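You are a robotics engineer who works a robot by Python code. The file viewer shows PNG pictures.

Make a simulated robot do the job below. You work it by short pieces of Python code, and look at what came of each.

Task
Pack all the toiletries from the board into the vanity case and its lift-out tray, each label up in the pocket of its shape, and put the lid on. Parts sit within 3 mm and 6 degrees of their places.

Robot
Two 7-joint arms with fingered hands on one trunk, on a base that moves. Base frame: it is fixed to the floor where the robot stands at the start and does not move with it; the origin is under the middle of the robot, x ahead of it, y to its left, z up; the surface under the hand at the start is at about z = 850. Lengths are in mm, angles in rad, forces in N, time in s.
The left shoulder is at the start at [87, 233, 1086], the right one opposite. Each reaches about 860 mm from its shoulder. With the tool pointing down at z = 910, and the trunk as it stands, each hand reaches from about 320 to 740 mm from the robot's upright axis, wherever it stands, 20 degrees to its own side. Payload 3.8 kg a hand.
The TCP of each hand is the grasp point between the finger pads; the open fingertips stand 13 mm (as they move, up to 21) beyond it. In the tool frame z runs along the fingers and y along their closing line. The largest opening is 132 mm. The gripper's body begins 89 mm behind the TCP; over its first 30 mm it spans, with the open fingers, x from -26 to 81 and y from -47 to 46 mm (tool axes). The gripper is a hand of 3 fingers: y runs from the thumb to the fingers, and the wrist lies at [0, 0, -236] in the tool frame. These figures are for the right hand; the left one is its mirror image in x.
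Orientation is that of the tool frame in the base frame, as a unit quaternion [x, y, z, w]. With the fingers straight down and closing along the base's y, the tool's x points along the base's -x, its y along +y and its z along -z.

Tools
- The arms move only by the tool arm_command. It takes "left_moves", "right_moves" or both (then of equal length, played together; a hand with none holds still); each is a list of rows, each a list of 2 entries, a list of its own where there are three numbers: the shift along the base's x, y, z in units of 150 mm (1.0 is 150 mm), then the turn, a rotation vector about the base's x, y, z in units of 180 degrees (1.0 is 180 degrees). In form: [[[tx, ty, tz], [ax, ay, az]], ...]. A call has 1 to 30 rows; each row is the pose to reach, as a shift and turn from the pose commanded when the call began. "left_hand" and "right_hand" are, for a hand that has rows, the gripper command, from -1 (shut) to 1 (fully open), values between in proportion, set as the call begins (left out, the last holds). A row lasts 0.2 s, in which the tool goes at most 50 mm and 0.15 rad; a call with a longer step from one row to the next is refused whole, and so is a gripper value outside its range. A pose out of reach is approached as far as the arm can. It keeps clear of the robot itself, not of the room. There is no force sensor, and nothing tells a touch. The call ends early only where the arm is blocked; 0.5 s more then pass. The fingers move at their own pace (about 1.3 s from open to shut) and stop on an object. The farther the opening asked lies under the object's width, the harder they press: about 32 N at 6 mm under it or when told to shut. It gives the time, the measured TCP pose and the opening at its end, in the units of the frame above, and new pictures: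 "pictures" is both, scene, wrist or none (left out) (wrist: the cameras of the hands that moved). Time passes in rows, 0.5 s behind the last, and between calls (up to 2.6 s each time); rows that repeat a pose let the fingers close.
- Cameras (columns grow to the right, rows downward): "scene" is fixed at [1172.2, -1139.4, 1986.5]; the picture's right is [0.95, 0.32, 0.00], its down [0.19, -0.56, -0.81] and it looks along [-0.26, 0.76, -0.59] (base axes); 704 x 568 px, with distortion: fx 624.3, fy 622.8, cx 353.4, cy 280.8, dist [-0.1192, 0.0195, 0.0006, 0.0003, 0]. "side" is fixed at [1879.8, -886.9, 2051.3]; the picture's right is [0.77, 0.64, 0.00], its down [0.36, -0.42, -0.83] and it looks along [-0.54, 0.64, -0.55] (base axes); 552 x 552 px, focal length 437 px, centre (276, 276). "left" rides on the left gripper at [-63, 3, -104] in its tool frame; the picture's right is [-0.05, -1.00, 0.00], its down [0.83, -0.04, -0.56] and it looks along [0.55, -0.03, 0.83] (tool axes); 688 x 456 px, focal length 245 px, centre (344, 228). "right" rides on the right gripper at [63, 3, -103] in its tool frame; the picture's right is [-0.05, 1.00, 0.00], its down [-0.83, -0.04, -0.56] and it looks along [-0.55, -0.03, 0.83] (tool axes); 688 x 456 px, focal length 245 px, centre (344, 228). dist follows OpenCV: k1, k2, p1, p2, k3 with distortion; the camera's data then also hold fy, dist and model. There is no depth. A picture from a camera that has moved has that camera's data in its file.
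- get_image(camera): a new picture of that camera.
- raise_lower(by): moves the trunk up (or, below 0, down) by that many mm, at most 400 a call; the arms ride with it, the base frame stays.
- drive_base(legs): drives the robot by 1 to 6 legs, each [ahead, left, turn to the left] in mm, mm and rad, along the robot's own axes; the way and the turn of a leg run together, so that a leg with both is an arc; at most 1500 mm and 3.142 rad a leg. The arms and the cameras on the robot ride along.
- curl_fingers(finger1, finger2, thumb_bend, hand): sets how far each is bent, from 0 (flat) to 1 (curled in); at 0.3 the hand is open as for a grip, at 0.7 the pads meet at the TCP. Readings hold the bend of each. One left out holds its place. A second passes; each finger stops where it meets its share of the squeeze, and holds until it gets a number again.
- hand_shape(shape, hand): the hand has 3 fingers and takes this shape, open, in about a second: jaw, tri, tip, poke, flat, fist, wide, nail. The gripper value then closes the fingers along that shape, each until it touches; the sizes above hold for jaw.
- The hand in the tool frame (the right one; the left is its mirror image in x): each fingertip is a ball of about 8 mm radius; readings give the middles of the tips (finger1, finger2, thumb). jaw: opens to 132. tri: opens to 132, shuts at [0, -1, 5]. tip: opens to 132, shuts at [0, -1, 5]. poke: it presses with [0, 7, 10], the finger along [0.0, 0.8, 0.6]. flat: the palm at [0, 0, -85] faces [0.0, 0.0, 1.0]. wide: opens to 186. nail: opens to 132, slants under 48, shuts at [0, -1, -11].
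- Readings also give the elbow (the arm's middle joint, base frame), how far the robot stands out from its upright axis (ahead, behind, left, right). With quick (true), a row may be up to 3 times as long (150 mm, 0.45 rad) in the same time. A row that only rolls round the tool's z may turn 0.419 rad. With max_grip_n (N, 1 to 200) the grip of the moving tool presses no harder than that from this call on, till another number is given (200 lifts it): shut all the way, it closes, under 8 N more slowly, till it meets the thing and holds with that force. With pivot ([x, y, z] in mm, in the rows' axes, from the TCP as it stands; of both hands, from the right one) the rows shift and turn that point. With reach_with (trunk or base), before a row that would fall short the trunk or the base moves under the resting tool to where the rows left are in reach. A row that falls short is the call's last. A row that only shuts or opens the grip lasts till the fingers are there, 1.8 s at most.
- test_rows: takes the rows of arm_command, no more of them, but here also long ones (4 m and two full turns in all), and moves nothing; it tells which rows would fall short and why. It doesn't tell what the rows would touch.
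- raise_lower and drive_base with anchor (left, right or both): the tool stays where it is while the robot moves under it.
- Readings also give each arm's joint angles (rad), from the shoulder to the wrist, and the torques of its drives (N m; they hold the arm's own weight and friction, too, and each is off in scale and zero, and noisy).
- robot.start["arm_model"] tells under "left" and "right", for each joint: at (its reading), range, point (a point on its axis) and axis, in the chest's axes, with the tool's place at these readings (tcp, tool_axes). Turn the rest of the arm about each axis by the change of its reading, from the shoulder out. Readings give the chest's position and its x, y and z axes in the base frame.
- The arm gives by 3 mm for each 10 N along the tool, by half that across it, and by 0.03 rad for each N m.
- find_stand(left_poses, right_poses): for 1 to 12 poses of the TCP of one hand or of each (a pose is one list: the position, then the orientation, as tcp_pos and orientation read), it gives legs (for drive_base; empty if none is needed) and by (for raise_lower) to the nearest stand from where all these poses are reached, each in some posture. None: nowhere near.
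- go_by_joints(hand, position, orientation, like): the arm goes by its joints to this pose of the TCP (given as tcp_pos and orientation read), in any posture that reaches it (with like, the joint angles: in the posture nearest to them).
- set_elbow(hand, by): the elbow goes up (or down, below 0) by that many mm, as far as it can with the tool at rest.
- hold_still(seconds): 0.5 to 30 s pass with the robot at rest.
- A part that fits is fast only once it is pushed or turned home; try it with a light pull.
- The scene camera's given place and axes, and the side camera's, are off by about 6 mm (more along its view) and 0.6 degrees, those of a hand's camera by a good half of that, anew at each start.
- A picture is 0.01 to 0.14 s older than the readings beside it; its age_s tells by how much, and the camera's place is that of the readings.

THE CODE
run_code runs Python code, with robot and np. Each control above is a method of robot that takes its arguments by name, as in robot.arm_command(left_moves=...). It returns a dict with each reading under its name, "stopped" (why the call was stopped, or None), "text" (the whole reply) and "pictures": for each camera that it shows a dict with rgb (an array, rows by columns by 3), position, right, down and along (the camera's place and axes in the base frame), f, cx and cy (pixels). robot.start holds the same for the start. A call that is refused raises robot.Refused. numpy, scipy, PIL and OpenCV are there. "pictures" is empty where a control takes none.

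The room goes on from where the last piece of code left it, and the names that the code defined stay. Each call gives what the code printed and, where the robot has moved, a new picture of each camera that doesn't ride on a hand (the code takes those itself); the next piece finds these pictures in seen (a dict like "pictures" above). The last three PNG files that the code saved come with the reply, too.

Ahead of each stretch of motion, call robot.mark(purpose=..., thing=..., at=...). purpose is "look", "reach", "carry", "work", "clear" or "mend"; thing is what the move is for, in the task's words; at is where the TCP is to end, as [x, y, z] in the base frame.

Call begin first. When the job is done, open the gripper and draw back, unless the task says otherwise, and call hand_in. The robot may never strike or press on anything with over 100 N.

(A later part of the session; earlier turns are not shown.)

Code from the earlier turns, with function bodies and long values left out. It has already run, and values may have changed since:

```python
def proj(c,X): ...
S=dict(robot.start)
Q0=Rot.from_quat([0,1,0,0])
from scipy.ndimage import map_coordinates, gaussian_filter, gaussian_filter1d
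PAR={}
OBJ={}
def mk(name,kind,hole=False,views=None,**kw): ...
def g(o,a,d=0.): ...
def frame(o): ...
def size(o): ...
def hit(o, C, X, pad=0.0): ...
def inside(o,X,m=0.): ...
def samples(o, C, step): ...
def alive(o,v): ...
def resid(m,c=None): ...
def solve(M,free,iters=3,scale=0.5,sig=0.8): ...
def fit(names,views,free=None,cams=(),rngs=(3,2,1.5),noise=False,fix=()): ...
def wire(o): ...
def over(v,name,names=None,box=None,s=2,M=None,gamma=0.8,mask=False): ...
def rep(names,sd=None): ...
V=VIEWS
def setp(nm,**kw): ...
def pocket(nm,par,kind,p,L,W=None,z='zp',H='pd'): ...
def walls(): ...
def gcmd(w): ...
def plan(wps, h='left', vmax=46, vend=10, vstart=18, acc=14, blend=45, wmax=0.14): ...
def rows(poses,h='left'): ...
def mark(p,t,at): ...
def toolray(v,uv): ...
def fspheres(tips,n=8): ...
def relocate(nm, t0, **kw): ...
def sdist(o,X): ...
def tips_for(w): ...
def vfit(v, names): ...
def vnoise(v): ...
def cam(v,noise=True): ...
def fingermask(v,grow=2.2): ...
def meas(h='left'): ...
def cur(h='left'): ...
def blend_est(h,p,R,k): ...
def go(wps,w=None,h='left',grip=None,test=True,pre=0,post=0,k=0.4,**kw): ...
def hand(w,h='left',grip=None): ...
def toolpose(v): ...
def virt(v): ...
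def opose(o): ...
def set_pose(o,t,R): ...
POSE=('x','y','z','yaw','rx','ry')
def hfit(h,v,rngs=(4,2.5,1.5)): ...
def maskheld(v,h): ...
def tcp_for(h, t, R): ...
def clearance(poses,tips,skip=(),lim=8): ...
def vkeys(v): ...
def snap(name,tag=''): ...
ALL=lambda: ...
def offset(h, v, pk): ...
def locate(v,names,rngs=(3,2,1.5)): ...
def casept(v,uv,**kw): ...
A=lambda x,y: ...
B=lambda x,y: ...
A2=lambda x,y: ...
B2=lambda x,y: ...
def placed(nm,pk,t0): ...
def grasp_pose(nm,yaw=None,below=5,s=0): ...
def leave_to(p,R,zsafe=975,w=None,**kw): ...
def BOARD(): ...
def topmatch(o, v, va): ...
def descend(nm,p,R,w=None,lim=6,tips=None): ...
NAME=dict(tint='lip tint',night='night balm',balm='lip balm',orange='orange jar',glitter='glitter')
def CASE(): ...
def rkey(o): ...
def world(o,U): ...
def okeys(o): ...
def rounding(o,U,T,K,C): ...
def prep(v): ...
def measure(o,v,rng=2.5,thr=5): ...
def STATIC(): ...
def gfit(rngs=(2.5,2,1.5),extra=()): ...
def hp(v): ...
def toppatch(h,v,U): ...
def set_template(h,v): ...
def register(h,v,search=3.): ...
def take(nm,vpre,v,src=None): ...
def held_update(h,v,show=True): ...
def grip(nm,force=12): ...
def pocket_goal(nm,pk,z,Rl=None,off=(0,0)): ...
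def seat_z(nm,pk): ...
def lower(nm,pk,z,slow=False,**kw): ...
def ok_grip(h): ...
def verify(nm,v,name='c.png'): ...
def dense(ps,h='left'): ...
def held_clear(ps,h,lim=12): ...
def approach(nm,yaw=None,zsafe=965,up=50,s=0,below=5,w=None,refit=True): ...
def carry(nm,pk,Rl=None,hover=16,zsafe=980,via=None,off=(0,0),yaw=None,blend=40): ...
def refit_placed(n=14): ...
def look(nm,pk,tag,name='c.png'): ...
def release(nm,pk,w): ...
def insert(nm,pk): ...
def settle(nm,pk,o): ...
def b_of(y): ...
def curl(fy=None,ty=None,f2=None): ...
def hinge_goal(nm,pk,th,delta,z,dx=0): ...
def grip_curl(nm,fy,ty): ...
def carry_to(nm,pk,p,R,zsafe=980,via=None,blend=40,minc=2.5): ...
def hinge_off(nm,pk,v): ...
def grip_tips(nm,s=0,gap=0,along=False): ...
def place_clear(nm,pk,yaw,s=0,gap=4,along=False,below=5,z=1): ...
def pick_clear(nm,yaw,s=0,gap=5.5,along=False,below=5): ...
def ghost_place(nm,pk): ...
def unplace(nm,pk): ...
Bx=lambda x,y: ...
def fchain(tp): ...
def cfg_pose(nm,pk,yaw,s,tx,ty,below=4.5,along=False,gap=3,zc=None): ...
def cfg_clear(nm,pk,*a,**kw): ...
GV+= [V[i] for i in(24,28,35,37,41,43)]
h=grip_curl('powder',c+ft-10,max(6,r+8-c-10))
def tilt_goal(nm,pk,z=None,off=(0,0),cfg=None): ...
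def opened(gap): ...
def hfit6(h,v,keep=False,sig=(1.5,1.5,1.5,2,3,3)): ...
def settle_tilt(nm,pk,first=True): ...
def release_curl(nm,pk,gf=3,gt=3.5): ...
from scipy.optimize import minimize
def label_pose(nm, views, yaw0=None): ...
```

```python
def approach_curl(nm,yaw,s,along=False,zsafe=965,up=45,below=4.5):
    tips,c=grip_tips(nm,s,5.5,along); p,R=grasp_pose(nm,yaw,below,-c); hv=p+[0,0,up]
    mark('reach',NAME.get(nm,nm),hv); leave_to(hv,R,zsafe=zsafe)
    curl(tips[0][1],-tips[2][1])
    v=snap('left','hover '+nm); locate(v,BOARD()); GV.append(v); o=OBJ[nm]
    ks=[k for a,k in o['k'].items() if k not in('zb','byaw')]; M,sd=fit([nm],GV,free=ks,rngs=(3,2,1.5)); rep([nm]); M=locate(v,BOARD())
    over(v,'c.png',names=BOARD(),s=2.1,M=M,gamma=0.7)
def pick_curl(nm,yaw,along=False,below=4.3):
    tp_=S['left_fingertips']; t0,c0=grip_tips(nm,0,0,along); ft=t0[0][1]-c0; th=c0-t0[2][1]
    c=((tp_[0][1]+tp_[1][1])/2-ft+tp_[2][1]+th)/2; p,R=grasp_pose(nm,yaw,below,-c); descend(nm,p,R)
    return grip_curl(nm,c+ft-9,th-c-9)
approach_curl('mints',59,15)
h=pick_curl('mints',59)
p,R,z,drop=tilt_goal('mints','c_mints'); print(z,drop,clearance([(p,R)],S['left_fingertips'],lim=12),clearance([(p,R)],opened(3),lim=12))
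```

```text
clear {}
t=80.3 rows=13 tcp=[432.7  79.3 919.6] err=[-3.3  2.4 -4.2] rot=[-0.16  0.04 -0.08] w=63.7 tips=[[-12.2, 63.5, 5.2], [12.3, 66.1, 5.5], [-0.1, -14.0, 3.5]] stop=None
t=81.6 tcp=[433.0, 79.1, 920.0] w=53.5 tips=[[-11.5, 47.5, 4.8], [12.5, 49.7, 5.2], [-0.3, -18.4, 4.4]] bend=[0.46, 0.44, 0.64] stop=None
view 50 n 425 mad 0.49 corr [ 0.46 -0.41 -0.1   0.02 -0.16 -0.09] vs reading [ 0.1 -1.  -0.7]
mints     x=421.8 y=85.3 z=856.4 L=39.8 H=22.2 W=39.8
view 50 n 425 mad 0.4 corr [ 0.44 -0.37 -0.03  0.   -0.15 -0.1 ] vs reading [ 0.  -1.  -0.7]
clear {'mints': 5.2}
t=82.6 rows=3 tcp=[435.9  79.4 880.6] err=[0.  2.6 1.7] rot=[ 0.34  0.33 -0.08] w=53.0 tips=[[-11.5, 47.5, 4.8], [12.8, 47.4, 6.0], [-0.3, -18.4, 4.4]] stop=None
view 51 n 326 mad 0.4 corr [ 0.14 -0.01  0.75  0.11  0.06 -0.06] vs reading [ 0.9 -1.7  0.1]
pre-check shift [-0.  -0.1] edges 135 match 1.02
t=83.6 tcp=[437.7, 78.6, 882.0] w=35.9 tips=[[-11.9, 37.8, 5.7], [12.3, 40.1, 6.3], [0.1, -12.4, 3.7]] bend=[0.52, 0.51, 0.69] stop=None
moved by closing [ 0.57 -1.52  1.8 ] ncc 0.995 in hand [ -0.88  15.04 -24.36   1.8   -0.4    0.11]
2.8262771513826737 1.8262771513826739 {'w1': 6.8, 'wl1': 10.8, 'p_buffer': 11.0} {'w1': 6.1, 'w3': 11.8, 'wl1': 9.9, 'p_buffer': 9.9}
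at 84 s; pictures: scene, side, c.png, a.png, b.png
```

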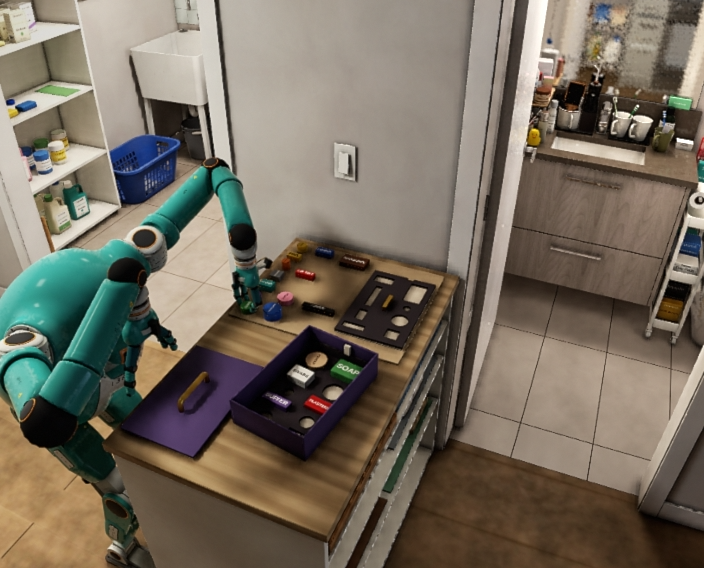

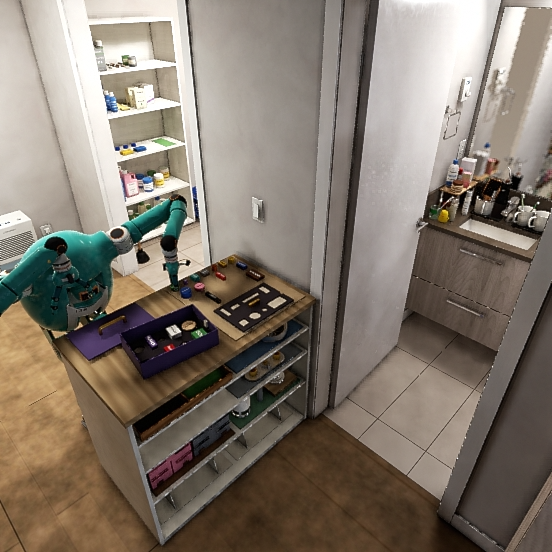

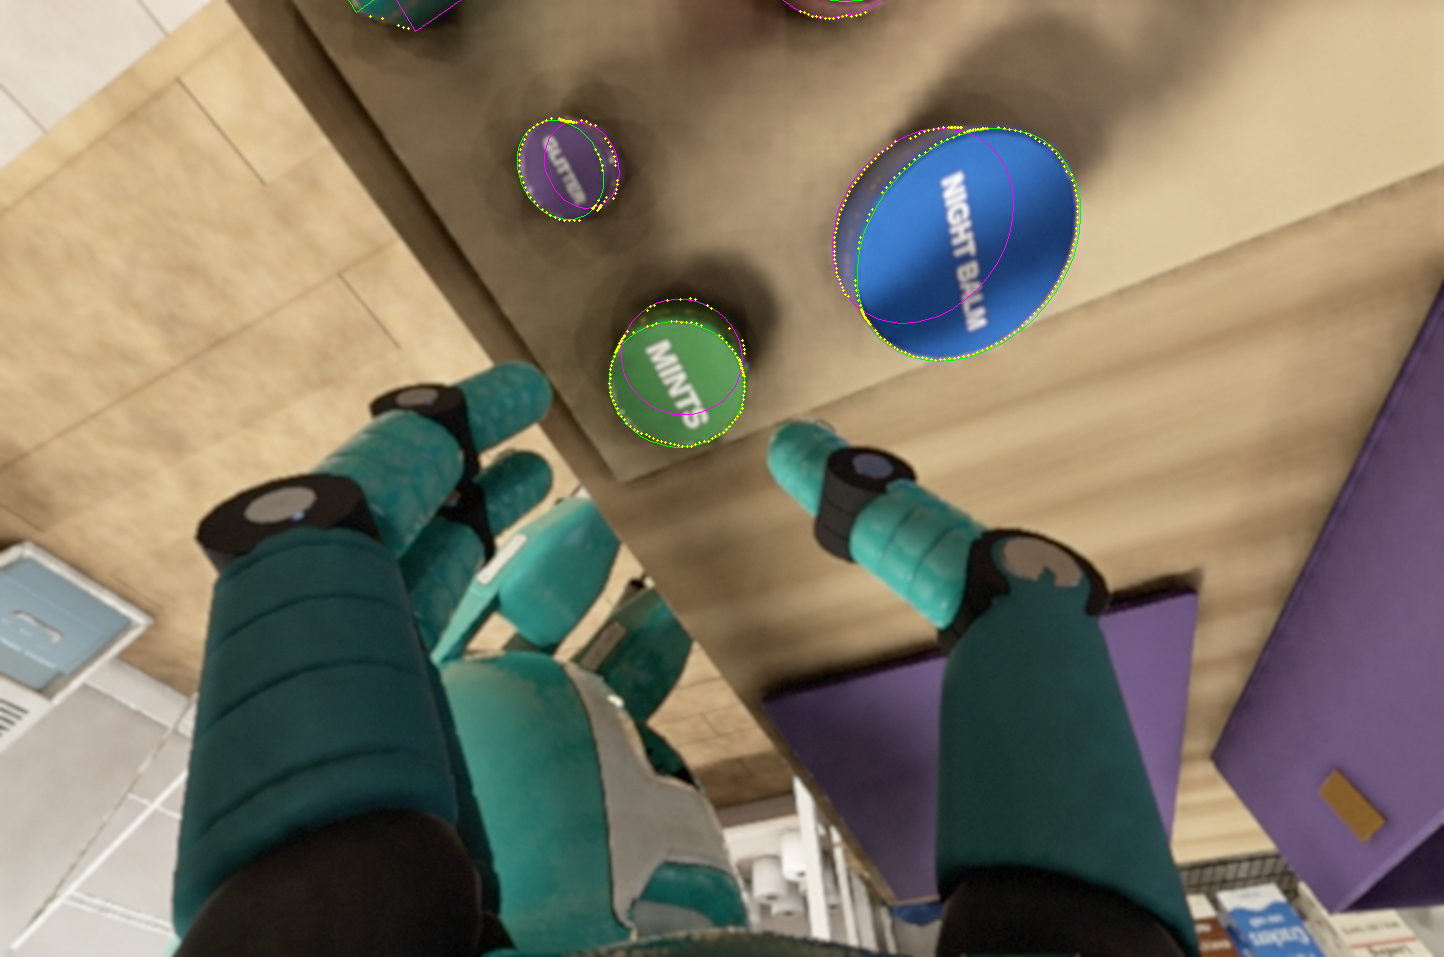

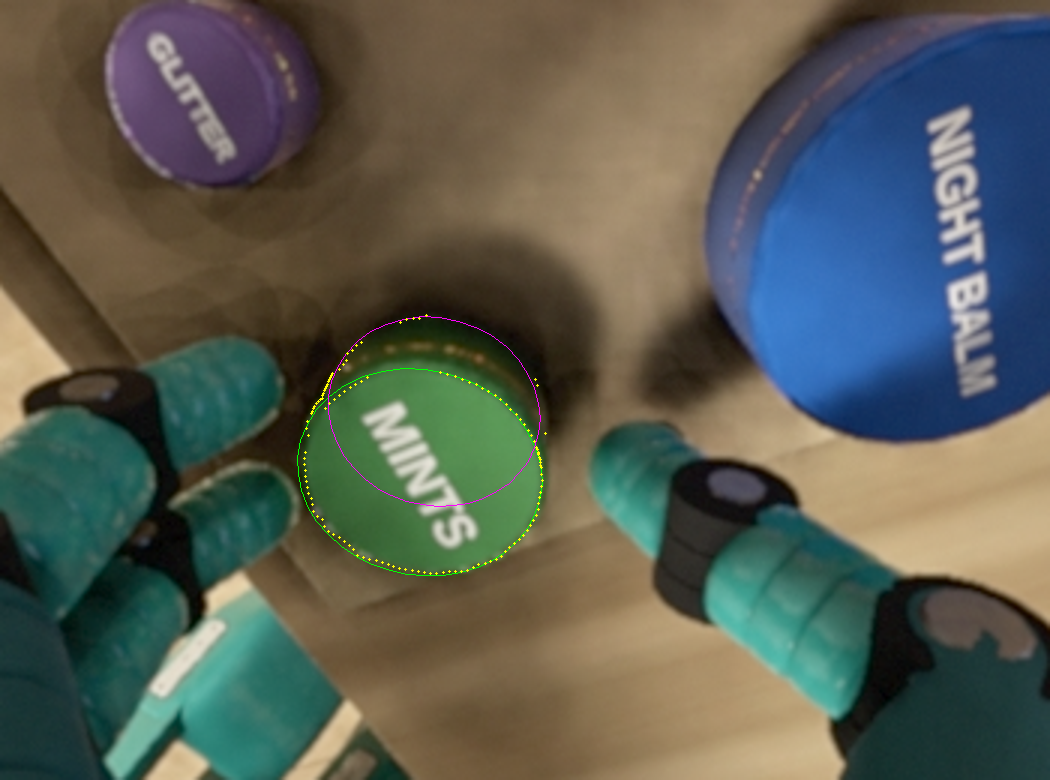

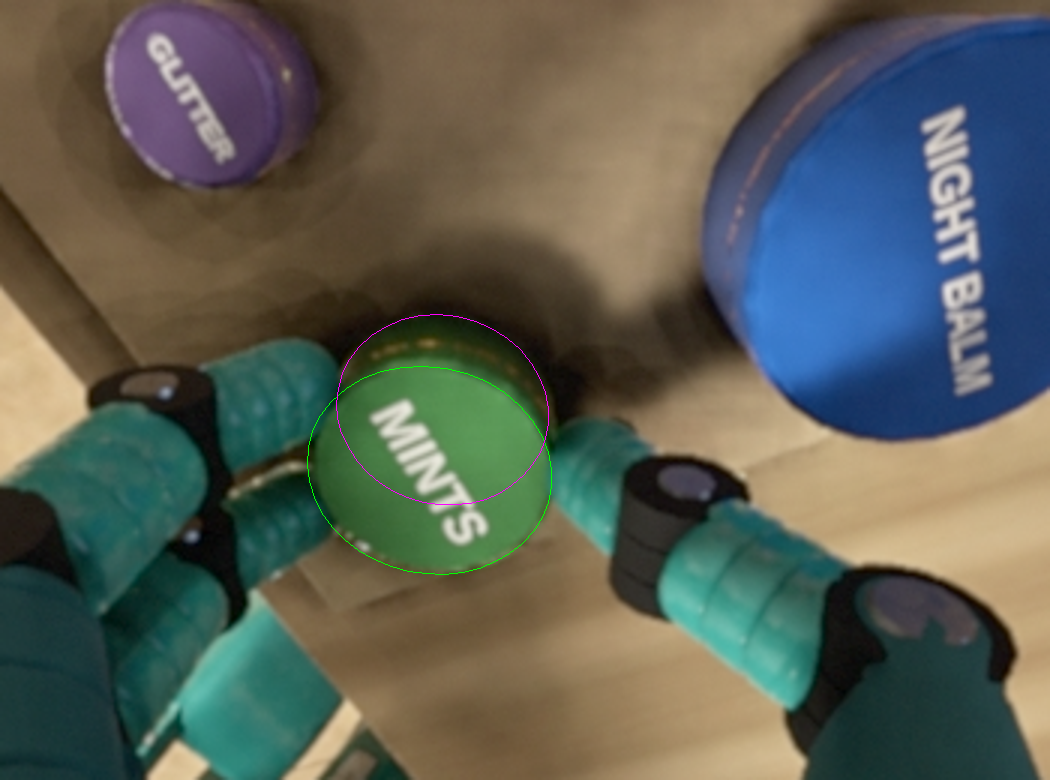

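```python
p,R,_,_=tilt_goal('mints','c_mints',z=24,off=(1.5,0.5))
o=carry_to('mints','c_mints',p,R,zsafe=980)
x,im=hfit6(h,V[-1]); print(x.round(2),np.round([g(h,a) for a in POSE],2))
assert h['ncc']>0.9 and np.abs(h['d'][:2]).max()<1.5
o,zs=settle_tilt('mints','c_mints')
```

```text
clear {} held {}
t=87.3 rows=16 tcp=[ 662.7 -278.7  901.4] err=[-1.3  1.6 -0.3] rot=[ 0.08 -0.11 -0.03] w=35.9 tips=[[-12.4, 38.3, 4.5], [11.8, 39.0, 4.4], [0.2, -12.5, 5.4]] stop=None
slip [ 0.26 -0.55  0.53] ncc 0.969 edge mad 0.8 115
view 53 n 262 mad 0.19 corr [ 0.41 -0.35 -0.47  0.05  0.   -0.08] vs reading [ 0.3 -0.6 -0.2]
view 53 n 402 mad 0.21 corr [ 0.45 -0.69 -0.81  0.09 -0.07  0.02] vs reading [ 0.3 -0.9 -0.6]
offset [ 1.08  0.99 22.97] [ 2.56  4.7  74.38]
[ -1.08  14.56 -24.8    2.33   0.38  -0.11] [ -0.62  14.49 -24.36   2.33  -0.4    0.11]
clear {}
t=88.0 rows=2 tcp=[ 662.8 -279.9  892.8] err=[1.2 0.5 1.8] rot=[ 0.02 -0.01 -0.03] w=35.9 tips=[[-12.4, 38.3, 4.5], [11.8, 39.0, 4.4], [0.2, -12.5, 5.4]] stop=None
slip [ 0.    0.   -0.01] ncc 0.968 edge mad 0.59 92
view 54 n 356 mad 0.21 corr [ 0.1  -0.12 -0.22 -0.09 -0.02  0.14] vs reading [ 0.1 -1.3 -1.8]
offset [ 1.27 -0.62 13.19] [ 2.51  4.97 74.33]
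seat z 2.8 clear {}
t=88.8 rows=3 tcp=[ 661.9 -279.8  881.1] err=[0.3 0.6 0.5] rot=[ 0.08 -0.11 -0.03] w=35.6 tips=[[-12.4, 38.3, 4.5], [11.8, 39.0, 4.4], [0.2, -12.5, 5.4]] stop=None
slip [-0.01  0.05  0.01] ncc 0.965 edge mad 0.55 69
view 55 n 373 mad 0.2 corr [ 0.07  0.08 -0.33 -0.08 -0.05  0.09] vs reading [ 0.4 -0.4 -0.2]
offset [0.44 0.19 3.04] [ 2.41  4.81 74.42]
low edge over floor 1.2 high edge 4.9
at 89 s; pictures: scene, side, c.png, a.png, b.png
```

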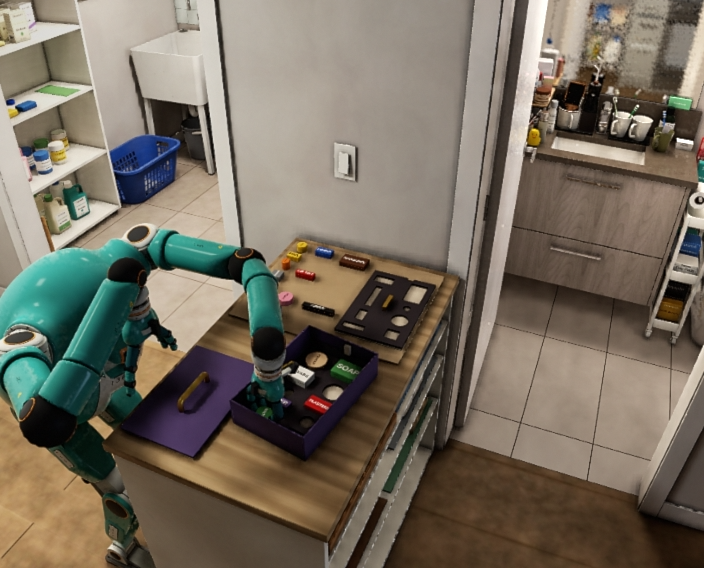

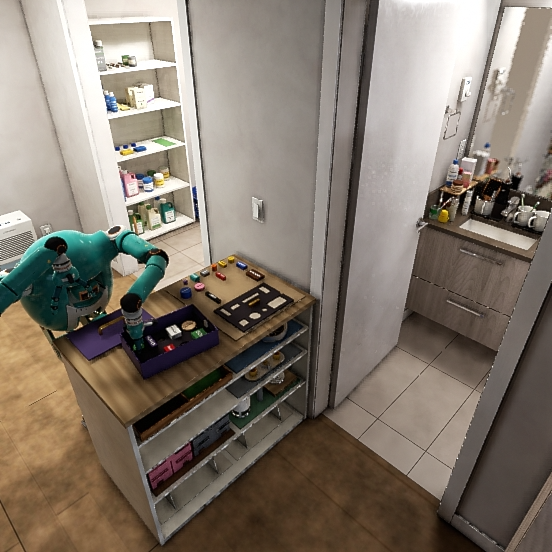

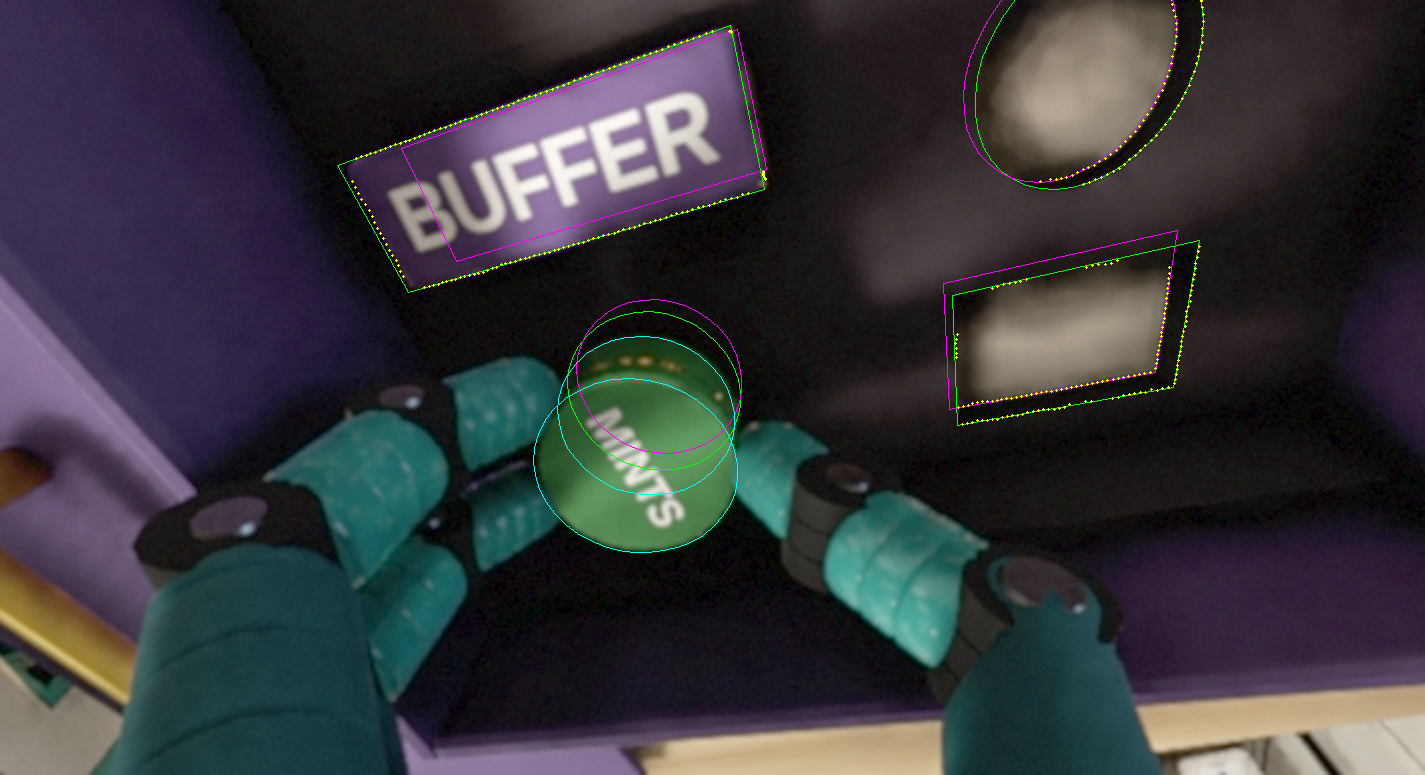

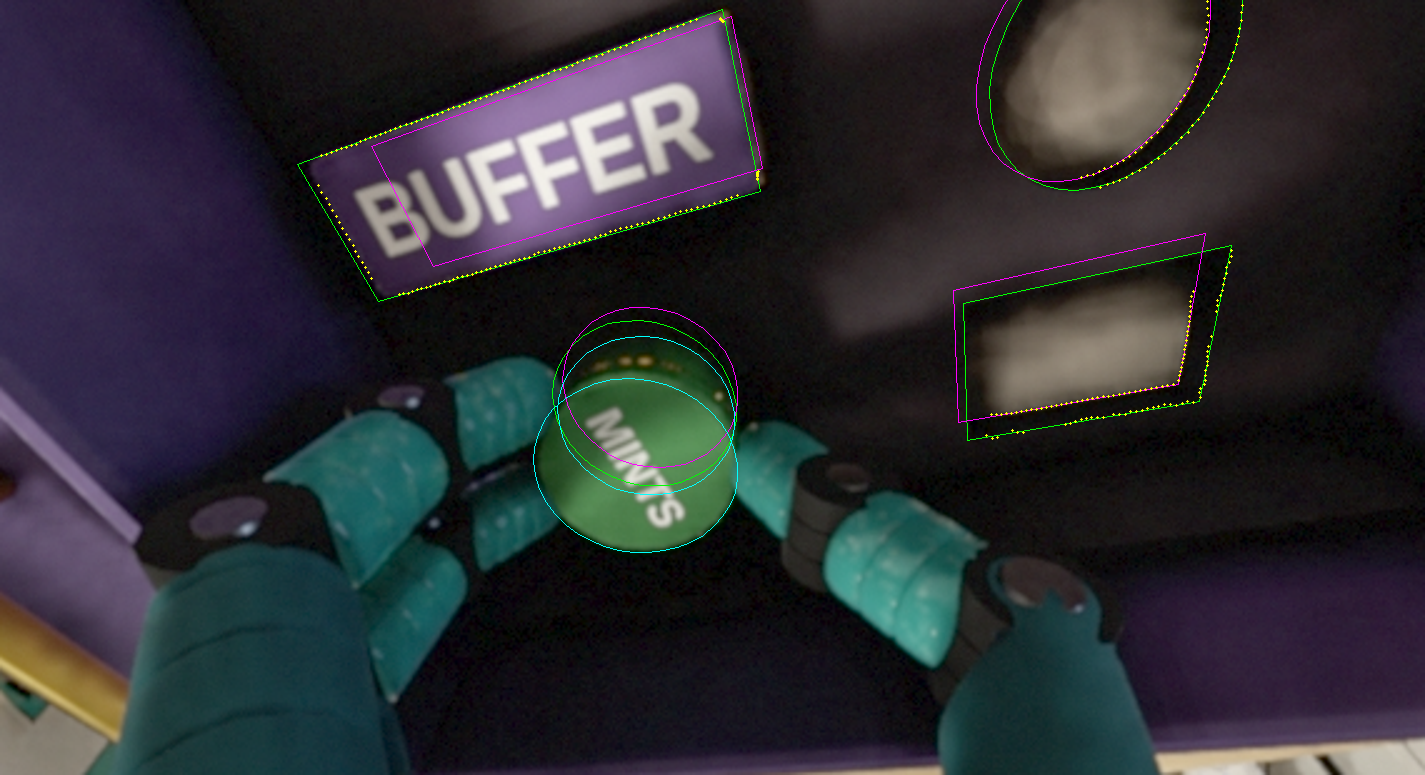

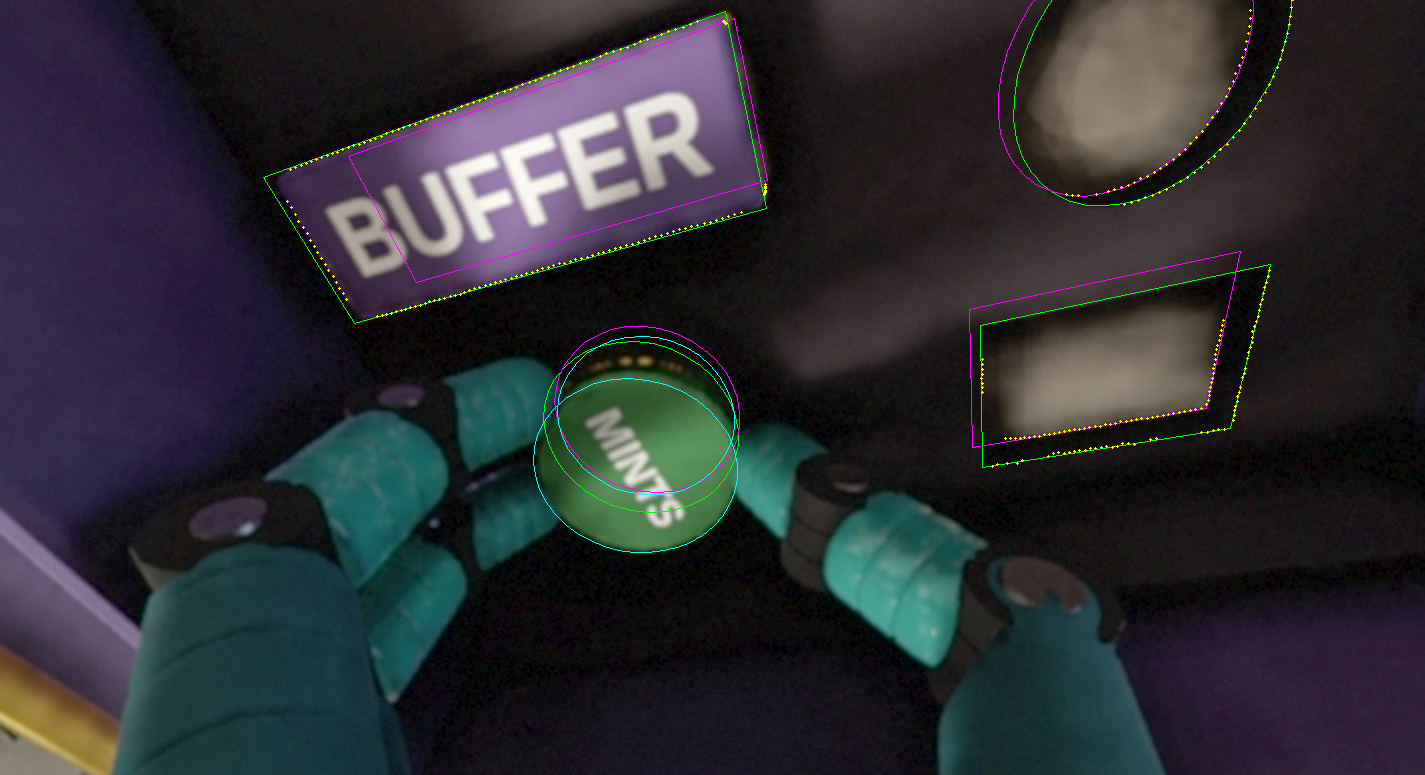

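```python
def seat_check(nm):
    h=OBJ['h_'+nm]; v=V[-1]; Hh=toolpose(v)[1]*Q0.inv(); Rm=(opose(OBJ[OBJ['p_'+nm]['parent']])[1].inv()*Hh*opose(h)[1]).as_matrix()
    a,b=label_pose(nm,[v],yaw0=np.degrees(np.arctan2(Rm[1,0],Rm[0,0])))
    assert np.abs(a[:2]).max()<2.3 and abs(b[2])<2.5,'check seat'
    n=OBJ['p_'+nm]; setp(n['name'],x=g(n,'x')+np.clip(a[0],-1.2,1.2),y=g(n,'y')+np.clip(a[1],-1.2,1.2))
release_curl('mints','c_mints',3,3); seat_check('mints')
def sym_c(nm): return grip_tips(nm,0,0)[1]
approach('night',yaw=126,s=-sym_c('night'),up=62,below=5.5,zsafe=975)
```

```text
t=90.1 tcp=[662.4, -278.7, 881.3] w=48.3 tips=[[-11.5, 42.8, 6.5], [12.3, 43.0, 5.1], [-0.1, -19.0, 5.9]] bend=[0.49, 0.49, 0.64] stop=None
view 56 n 397 mad 0.2 corr [-0.03  0.05 -0.11 -0.02 -0.04  0.11] vs reading [-0.1 -1.6  0.3]
seated? mints top off [-0.2 -1.6 -2.1] yaw/tilt [ 0.   1.5 -1.2] edges 101
mints seated fit [0.6 0.6 0.7] ncc 0.968 | free [ 0.7  0.6  0.   0.8 -0.  -0.2] ncc 0.968
clear {}
t=93.4 rows=15 tcp=[504.   87.  948.1] err=[ 0.9  1.1 -1.8] rot=[-0.1   0.56 -0.1 ] w=48.1 tips=[[-11.5, 42.8, 6.5], [12.3, 43.0, 5.1], [-0.1, -19.0, 5.9]] stop=None
view 57 n 448 mad 0.3 corr [-0.79  0.6  -0.38 -0.08  0.08  0.11] vs reading [-0.  -2.   0.8]
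match 1.01
night     x=502.2 y=85.3 z=856.4 L=51.0 H=32.4 W=51.0
view 57 n 445 mad 0.3 corr [-0.78  0.61 -0.42 -0.08  0.08  0.11] vs reading [-0.  -2.   0.7]
at 93 s; pictures: scene, side, c.png
```

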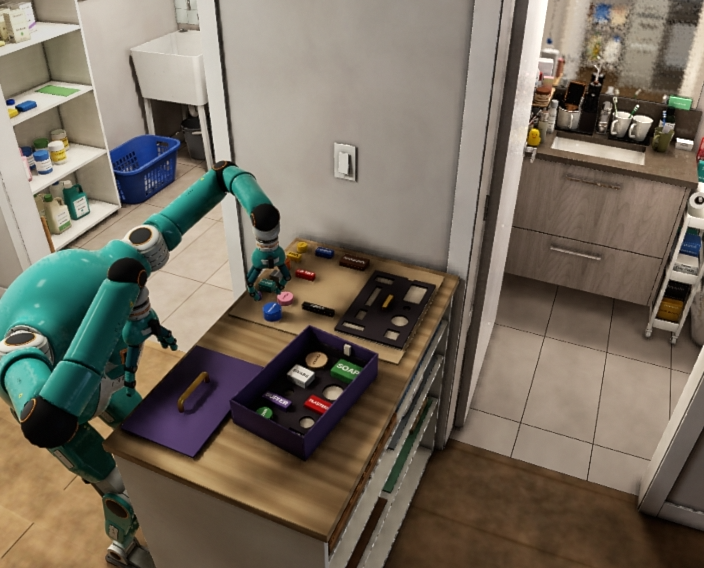

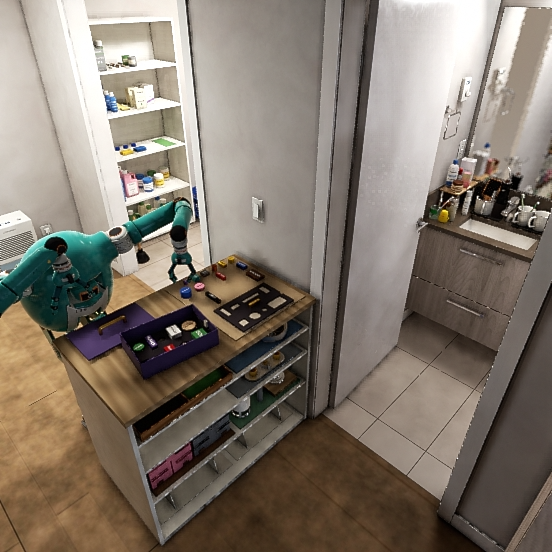

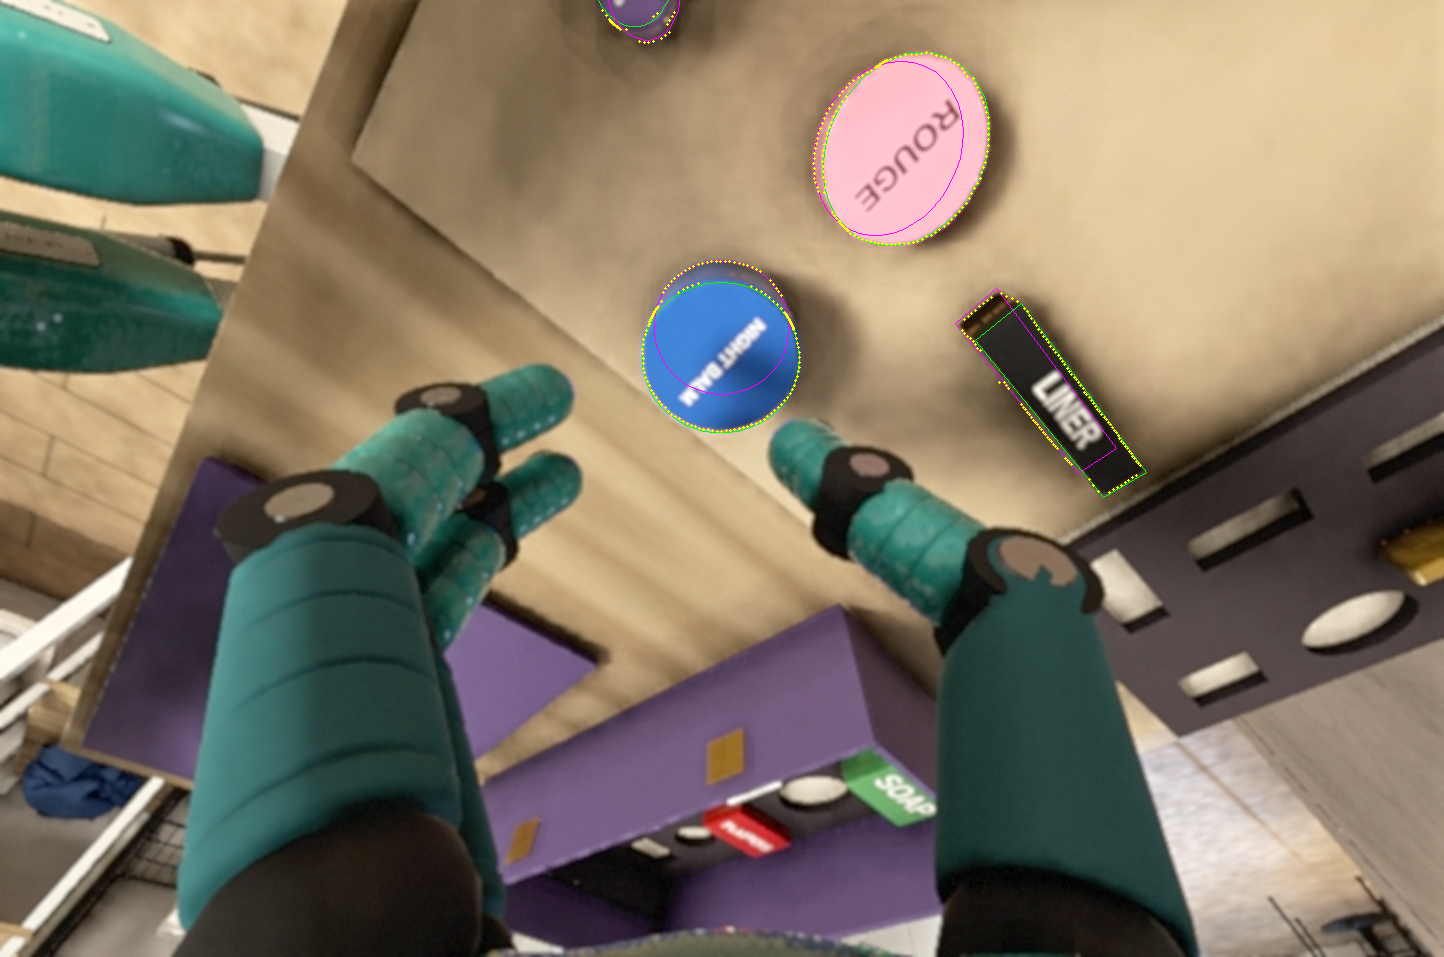

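```python
GV+=[V[i] for i in(44,46,51,53,55)]
M,sd=gfit((2,1.5)); refit_placed(14); locate(V[57],BOARD())
p,R=grasp_pose('night',126,5.5,-sym_c('night')); descend('night',p,R,w=62); h=grip('night')
p,R,z,drop=tilt_goal('night','c_night'); print(z,drop,clearance([(p,R)],S['left_fingertips'],lim=12),clearance([(p,R)],opened(3),lim=12))
p,R,_,_=tilt_goal('night','c_night',z=30,off=(-1,0))
o=carry_to('night','c_night',p,R,zsafe=988)
```

```text
{'left.c0': -1.37, 'left.c1': -2.06, 'left.c2': 2.72, 'left.c3': -0.31, 'left.c4': 0.07, 'left.c5': 0.01, 'zb': 856.61, 'zt': 849.7, 'r.box': 1.82, 'r.cyl': 1.62}
view 57 n 453 mad 0.28 corr [-0.9   0.76 -0.33 -0.05  0.07  0.02] vs reading [-0.1 -1.8  0.8]
clear {}
t=94.6 rows=4 tcp=[502.3  89.2 887.2] err=[-0.8  3.1 -0.8] rot=[-0.41 -0.05 -0.1 ] w=61.3 tips=[[-12.0, 39.0, 5.5], [11.7, 39.1, 5.3], [-0.3, -40.3, 4.9]] stop=None
view 58 n 334 mad 0.42 corr [-0.35  1.36  0.79  0.07  0.02 -0.52] vs reading [-0.3 -1.2  0.9]
pre-check shift [-1.   0.4] edges 182 match 0.99
t=95.8 tcp=[502.2, 89.4, 887.2] w=43.9 tips=[[-11.5, 30.8, 4.4], [11.8, 31.1, 5.1], [0.0, -29.9, 4.2]] bend=[0.56, 0.55, 0.57] stop=None
moved by closing [-0.23 -0.38  0.53] ncc 0.994 in hand [ -1.44   1.43 -31.52   0.53  -0.13  -0.33]
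1.3832744982763634 0.38327449827636334 {'w0': 7.9, 'p_plasters': 10.2, 'p_soap': 7.7} {'w0': 7.1, 'p_plasters': 7.3, 'p_soap': 5.3}
clear {} held {}
t=99.0 rows=14 tcp=[ 773.9 -137.8  915.6] err=[ 2.2 -1.1 -0.7] rot=[0.41 0.28 0.47] w=43.5 tips=[[-11.7, 30.0, 4.9], [11.8, 31.1, 5.1], [0.0, -29.9, 4.2]] stop=None
slip [-0.09 -0.39  0.68] ncc 0.89 edge mad 0.93 167
view 60 n 554 mad 0.24 corr [-0.67  0.47 -0.3   0.12  0.13  0.02] vs reading [-0.4 -1.7  0.5]
view 60 n 552 mad 0.18 corr [-0.59  0.56 -0.35  0.05  0.11  0.02] vs reading [-0.4 -1.6  0.4]
offset [ 1.57 -1.78 29.77] [ -0.43   0.3  140.59]
at 99 s; pictures: scene, side, a.png, b.png, c.png
```

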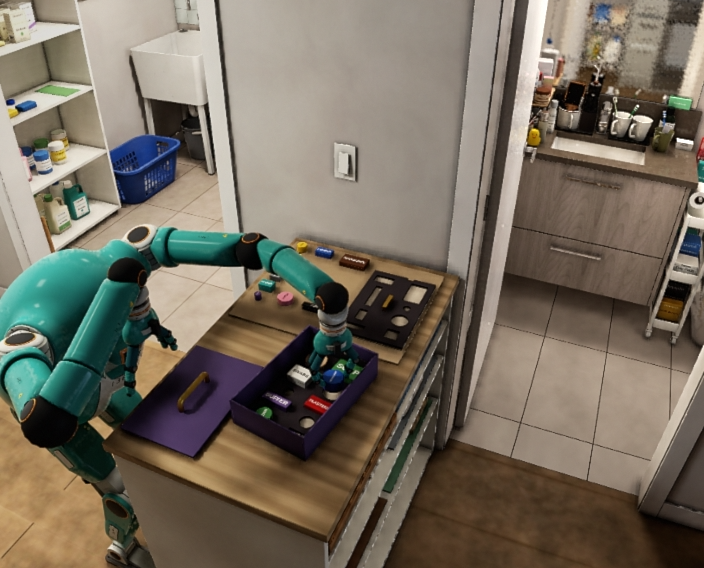

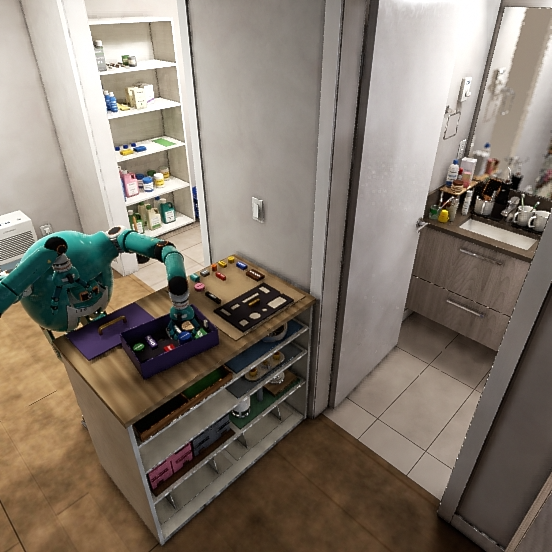

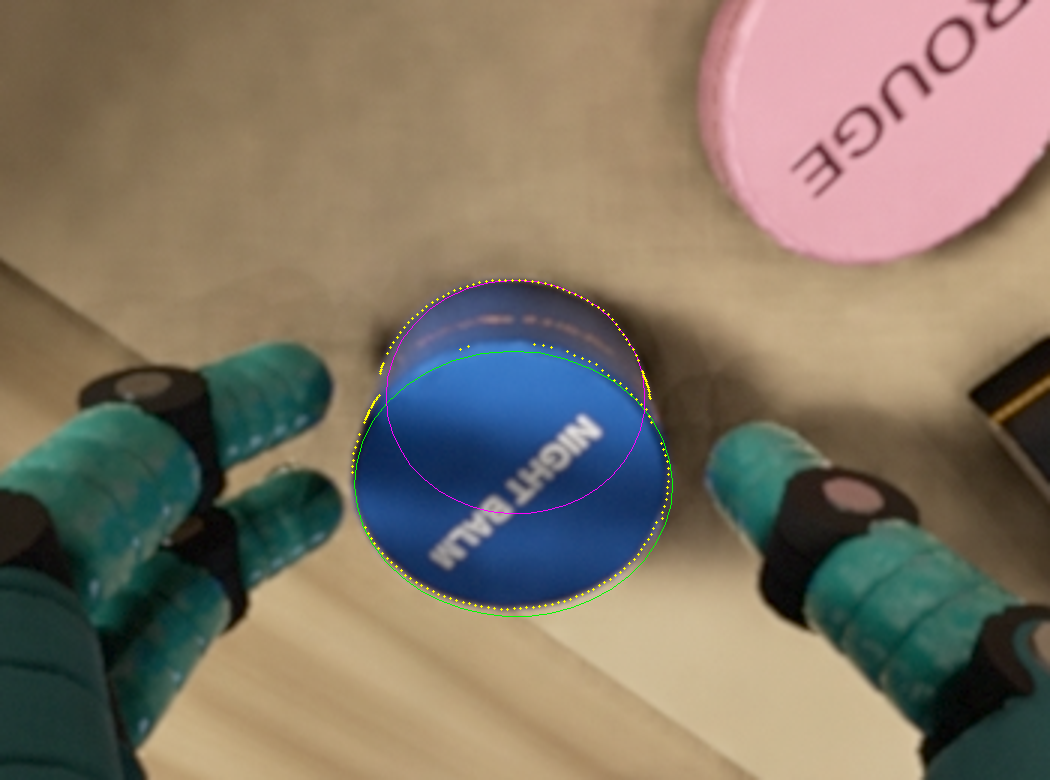

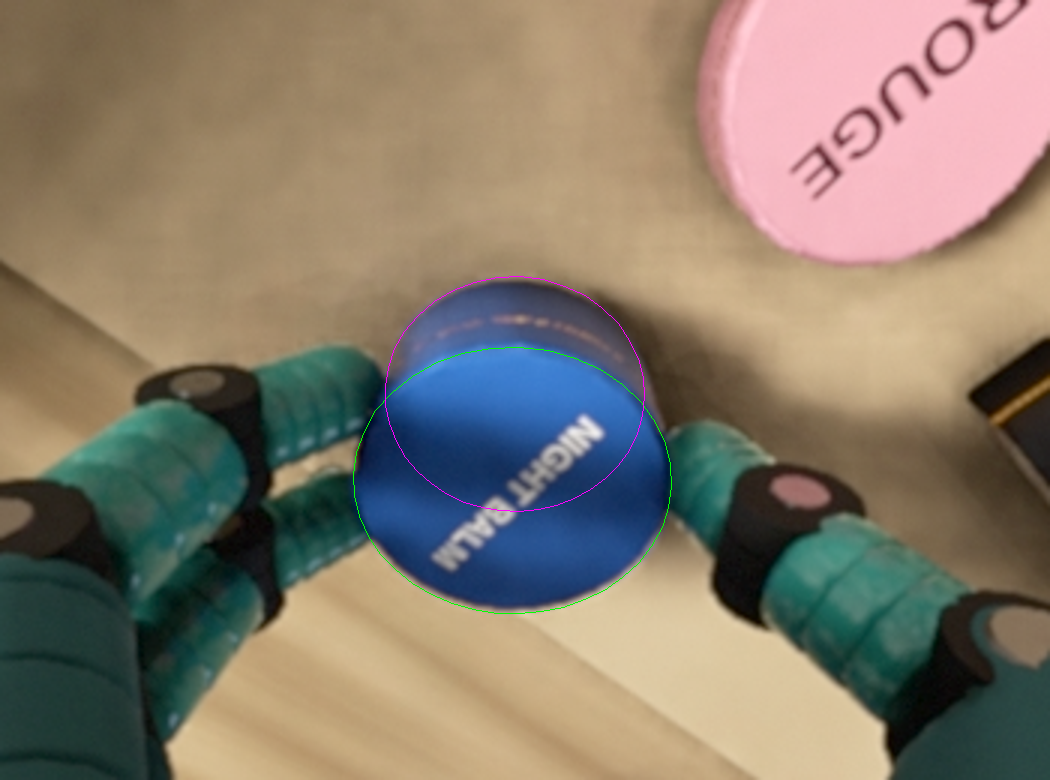

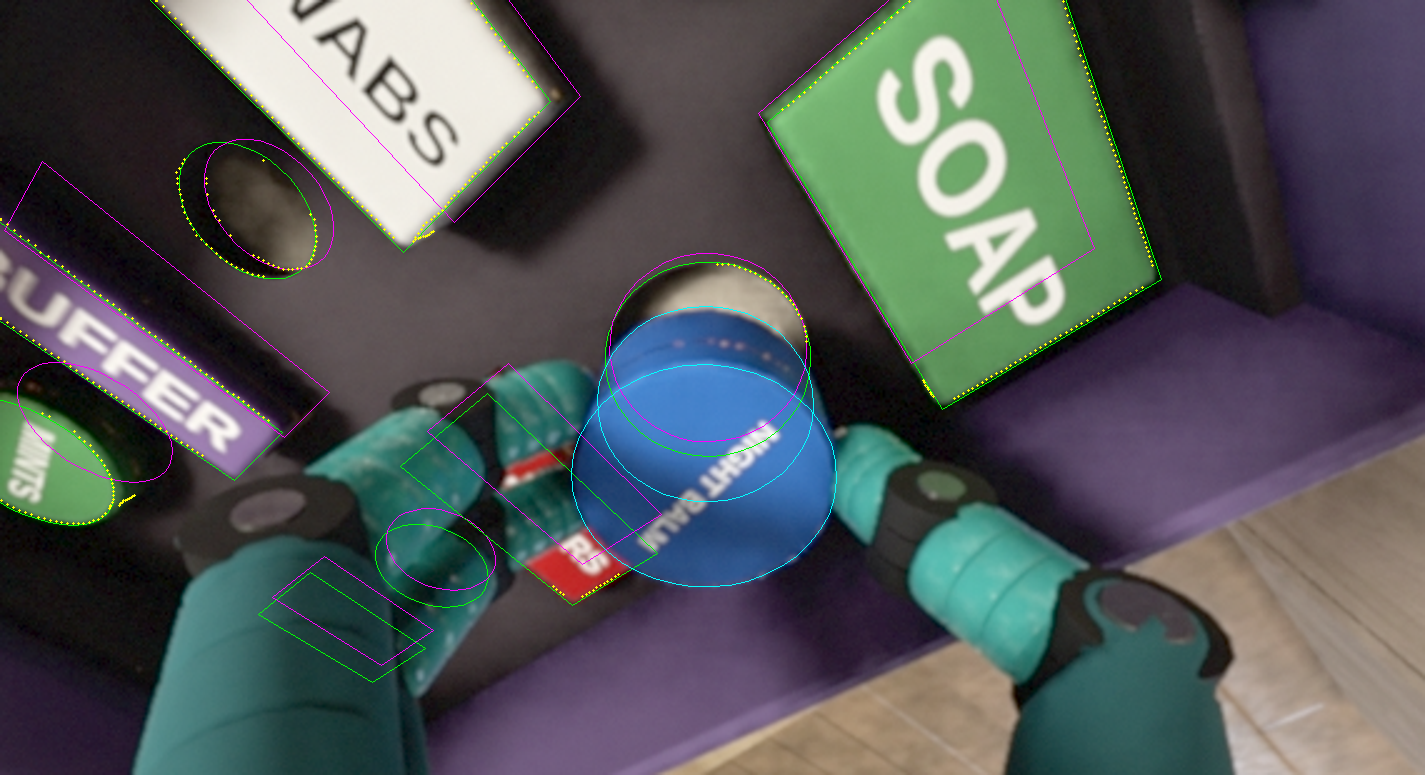

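```python
setp('h_night',L=51.7)
for i in(59,60):
    x,im=hfit6(h,V[i],sig=(1.5,1.5,0.5,2,0.7,0.7)); print(x.round(2),np.round([g(h,a) for a in POSE],2))
x0=np.array([g(h,a) for a in POSE]); setp('h_night',x=(x0[0]+x[0])/2,y=(x0[1]+x[1])/2); set_template(h,V[60])
o,zs=settle_tilt('night','c_night')
```

```text
[ -1.54   1.19 -31.97   1.21  -0.57   0.07] [ -1.53   1.04 -31.52   1.21  -0.13  -0.33]
[ -2.07   0.57 -31.65   1.21  -0.21  -0.49] [ -1.53   1.04 -31.52   1.21  -0.13  -0.33]
clear {}
t=100.1 rows=3 tcp=[ 770.6 -134.3  898.1] err=[-1.4  2.8  0.1] rot=[-0.   -0.02  0.47] w=43.5 tips=[[-11.7, 30.0, 4.9], [11.8, 31.1, 5.1], [0.0, -29.9, 4.2]] stop=None
slip [-0.   -0.    0.02] ncc 0.992 edge mad 0.73 149
view 61 n 593 mad 0.22 corr [ 1.14 -0.16 -1.33 -0.04 -0.03 -0.04] vs reading [-0.2 -2.9 -0.1]
offset [-1.43 -0.51 11.77] [ -0.94   0.64 140.62]
seat z 1.4 clear {}
t=100.9 rows=3 tcp=[ 773.7 -134.3  887.3] err=[ 1.7  2.8 -0.3] rot=[-0.46 -0.18 -0.09] w=43.5 tips=[[-11.7, 30.0, 4.9], [11.8, 31.1, 5.1], [0.0, -29.9, 4.2]] stop=None
slip [0.   0.02 0.04] ncc 0.987 edge mad 0.66 109
view 62 n 635 mad 0.25 corr [ 1.02 -0.36  0.18  0.08  0.11 -0.11] vs reading [-1.2 -1.4 -0.6]
offset [0.31 1.16 0.44] [ -1.33   1.03 140.21]
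low edge over floor 0.1 high edge 0.8
at 101 s; pictures: scene, side, a.png, b.png
```

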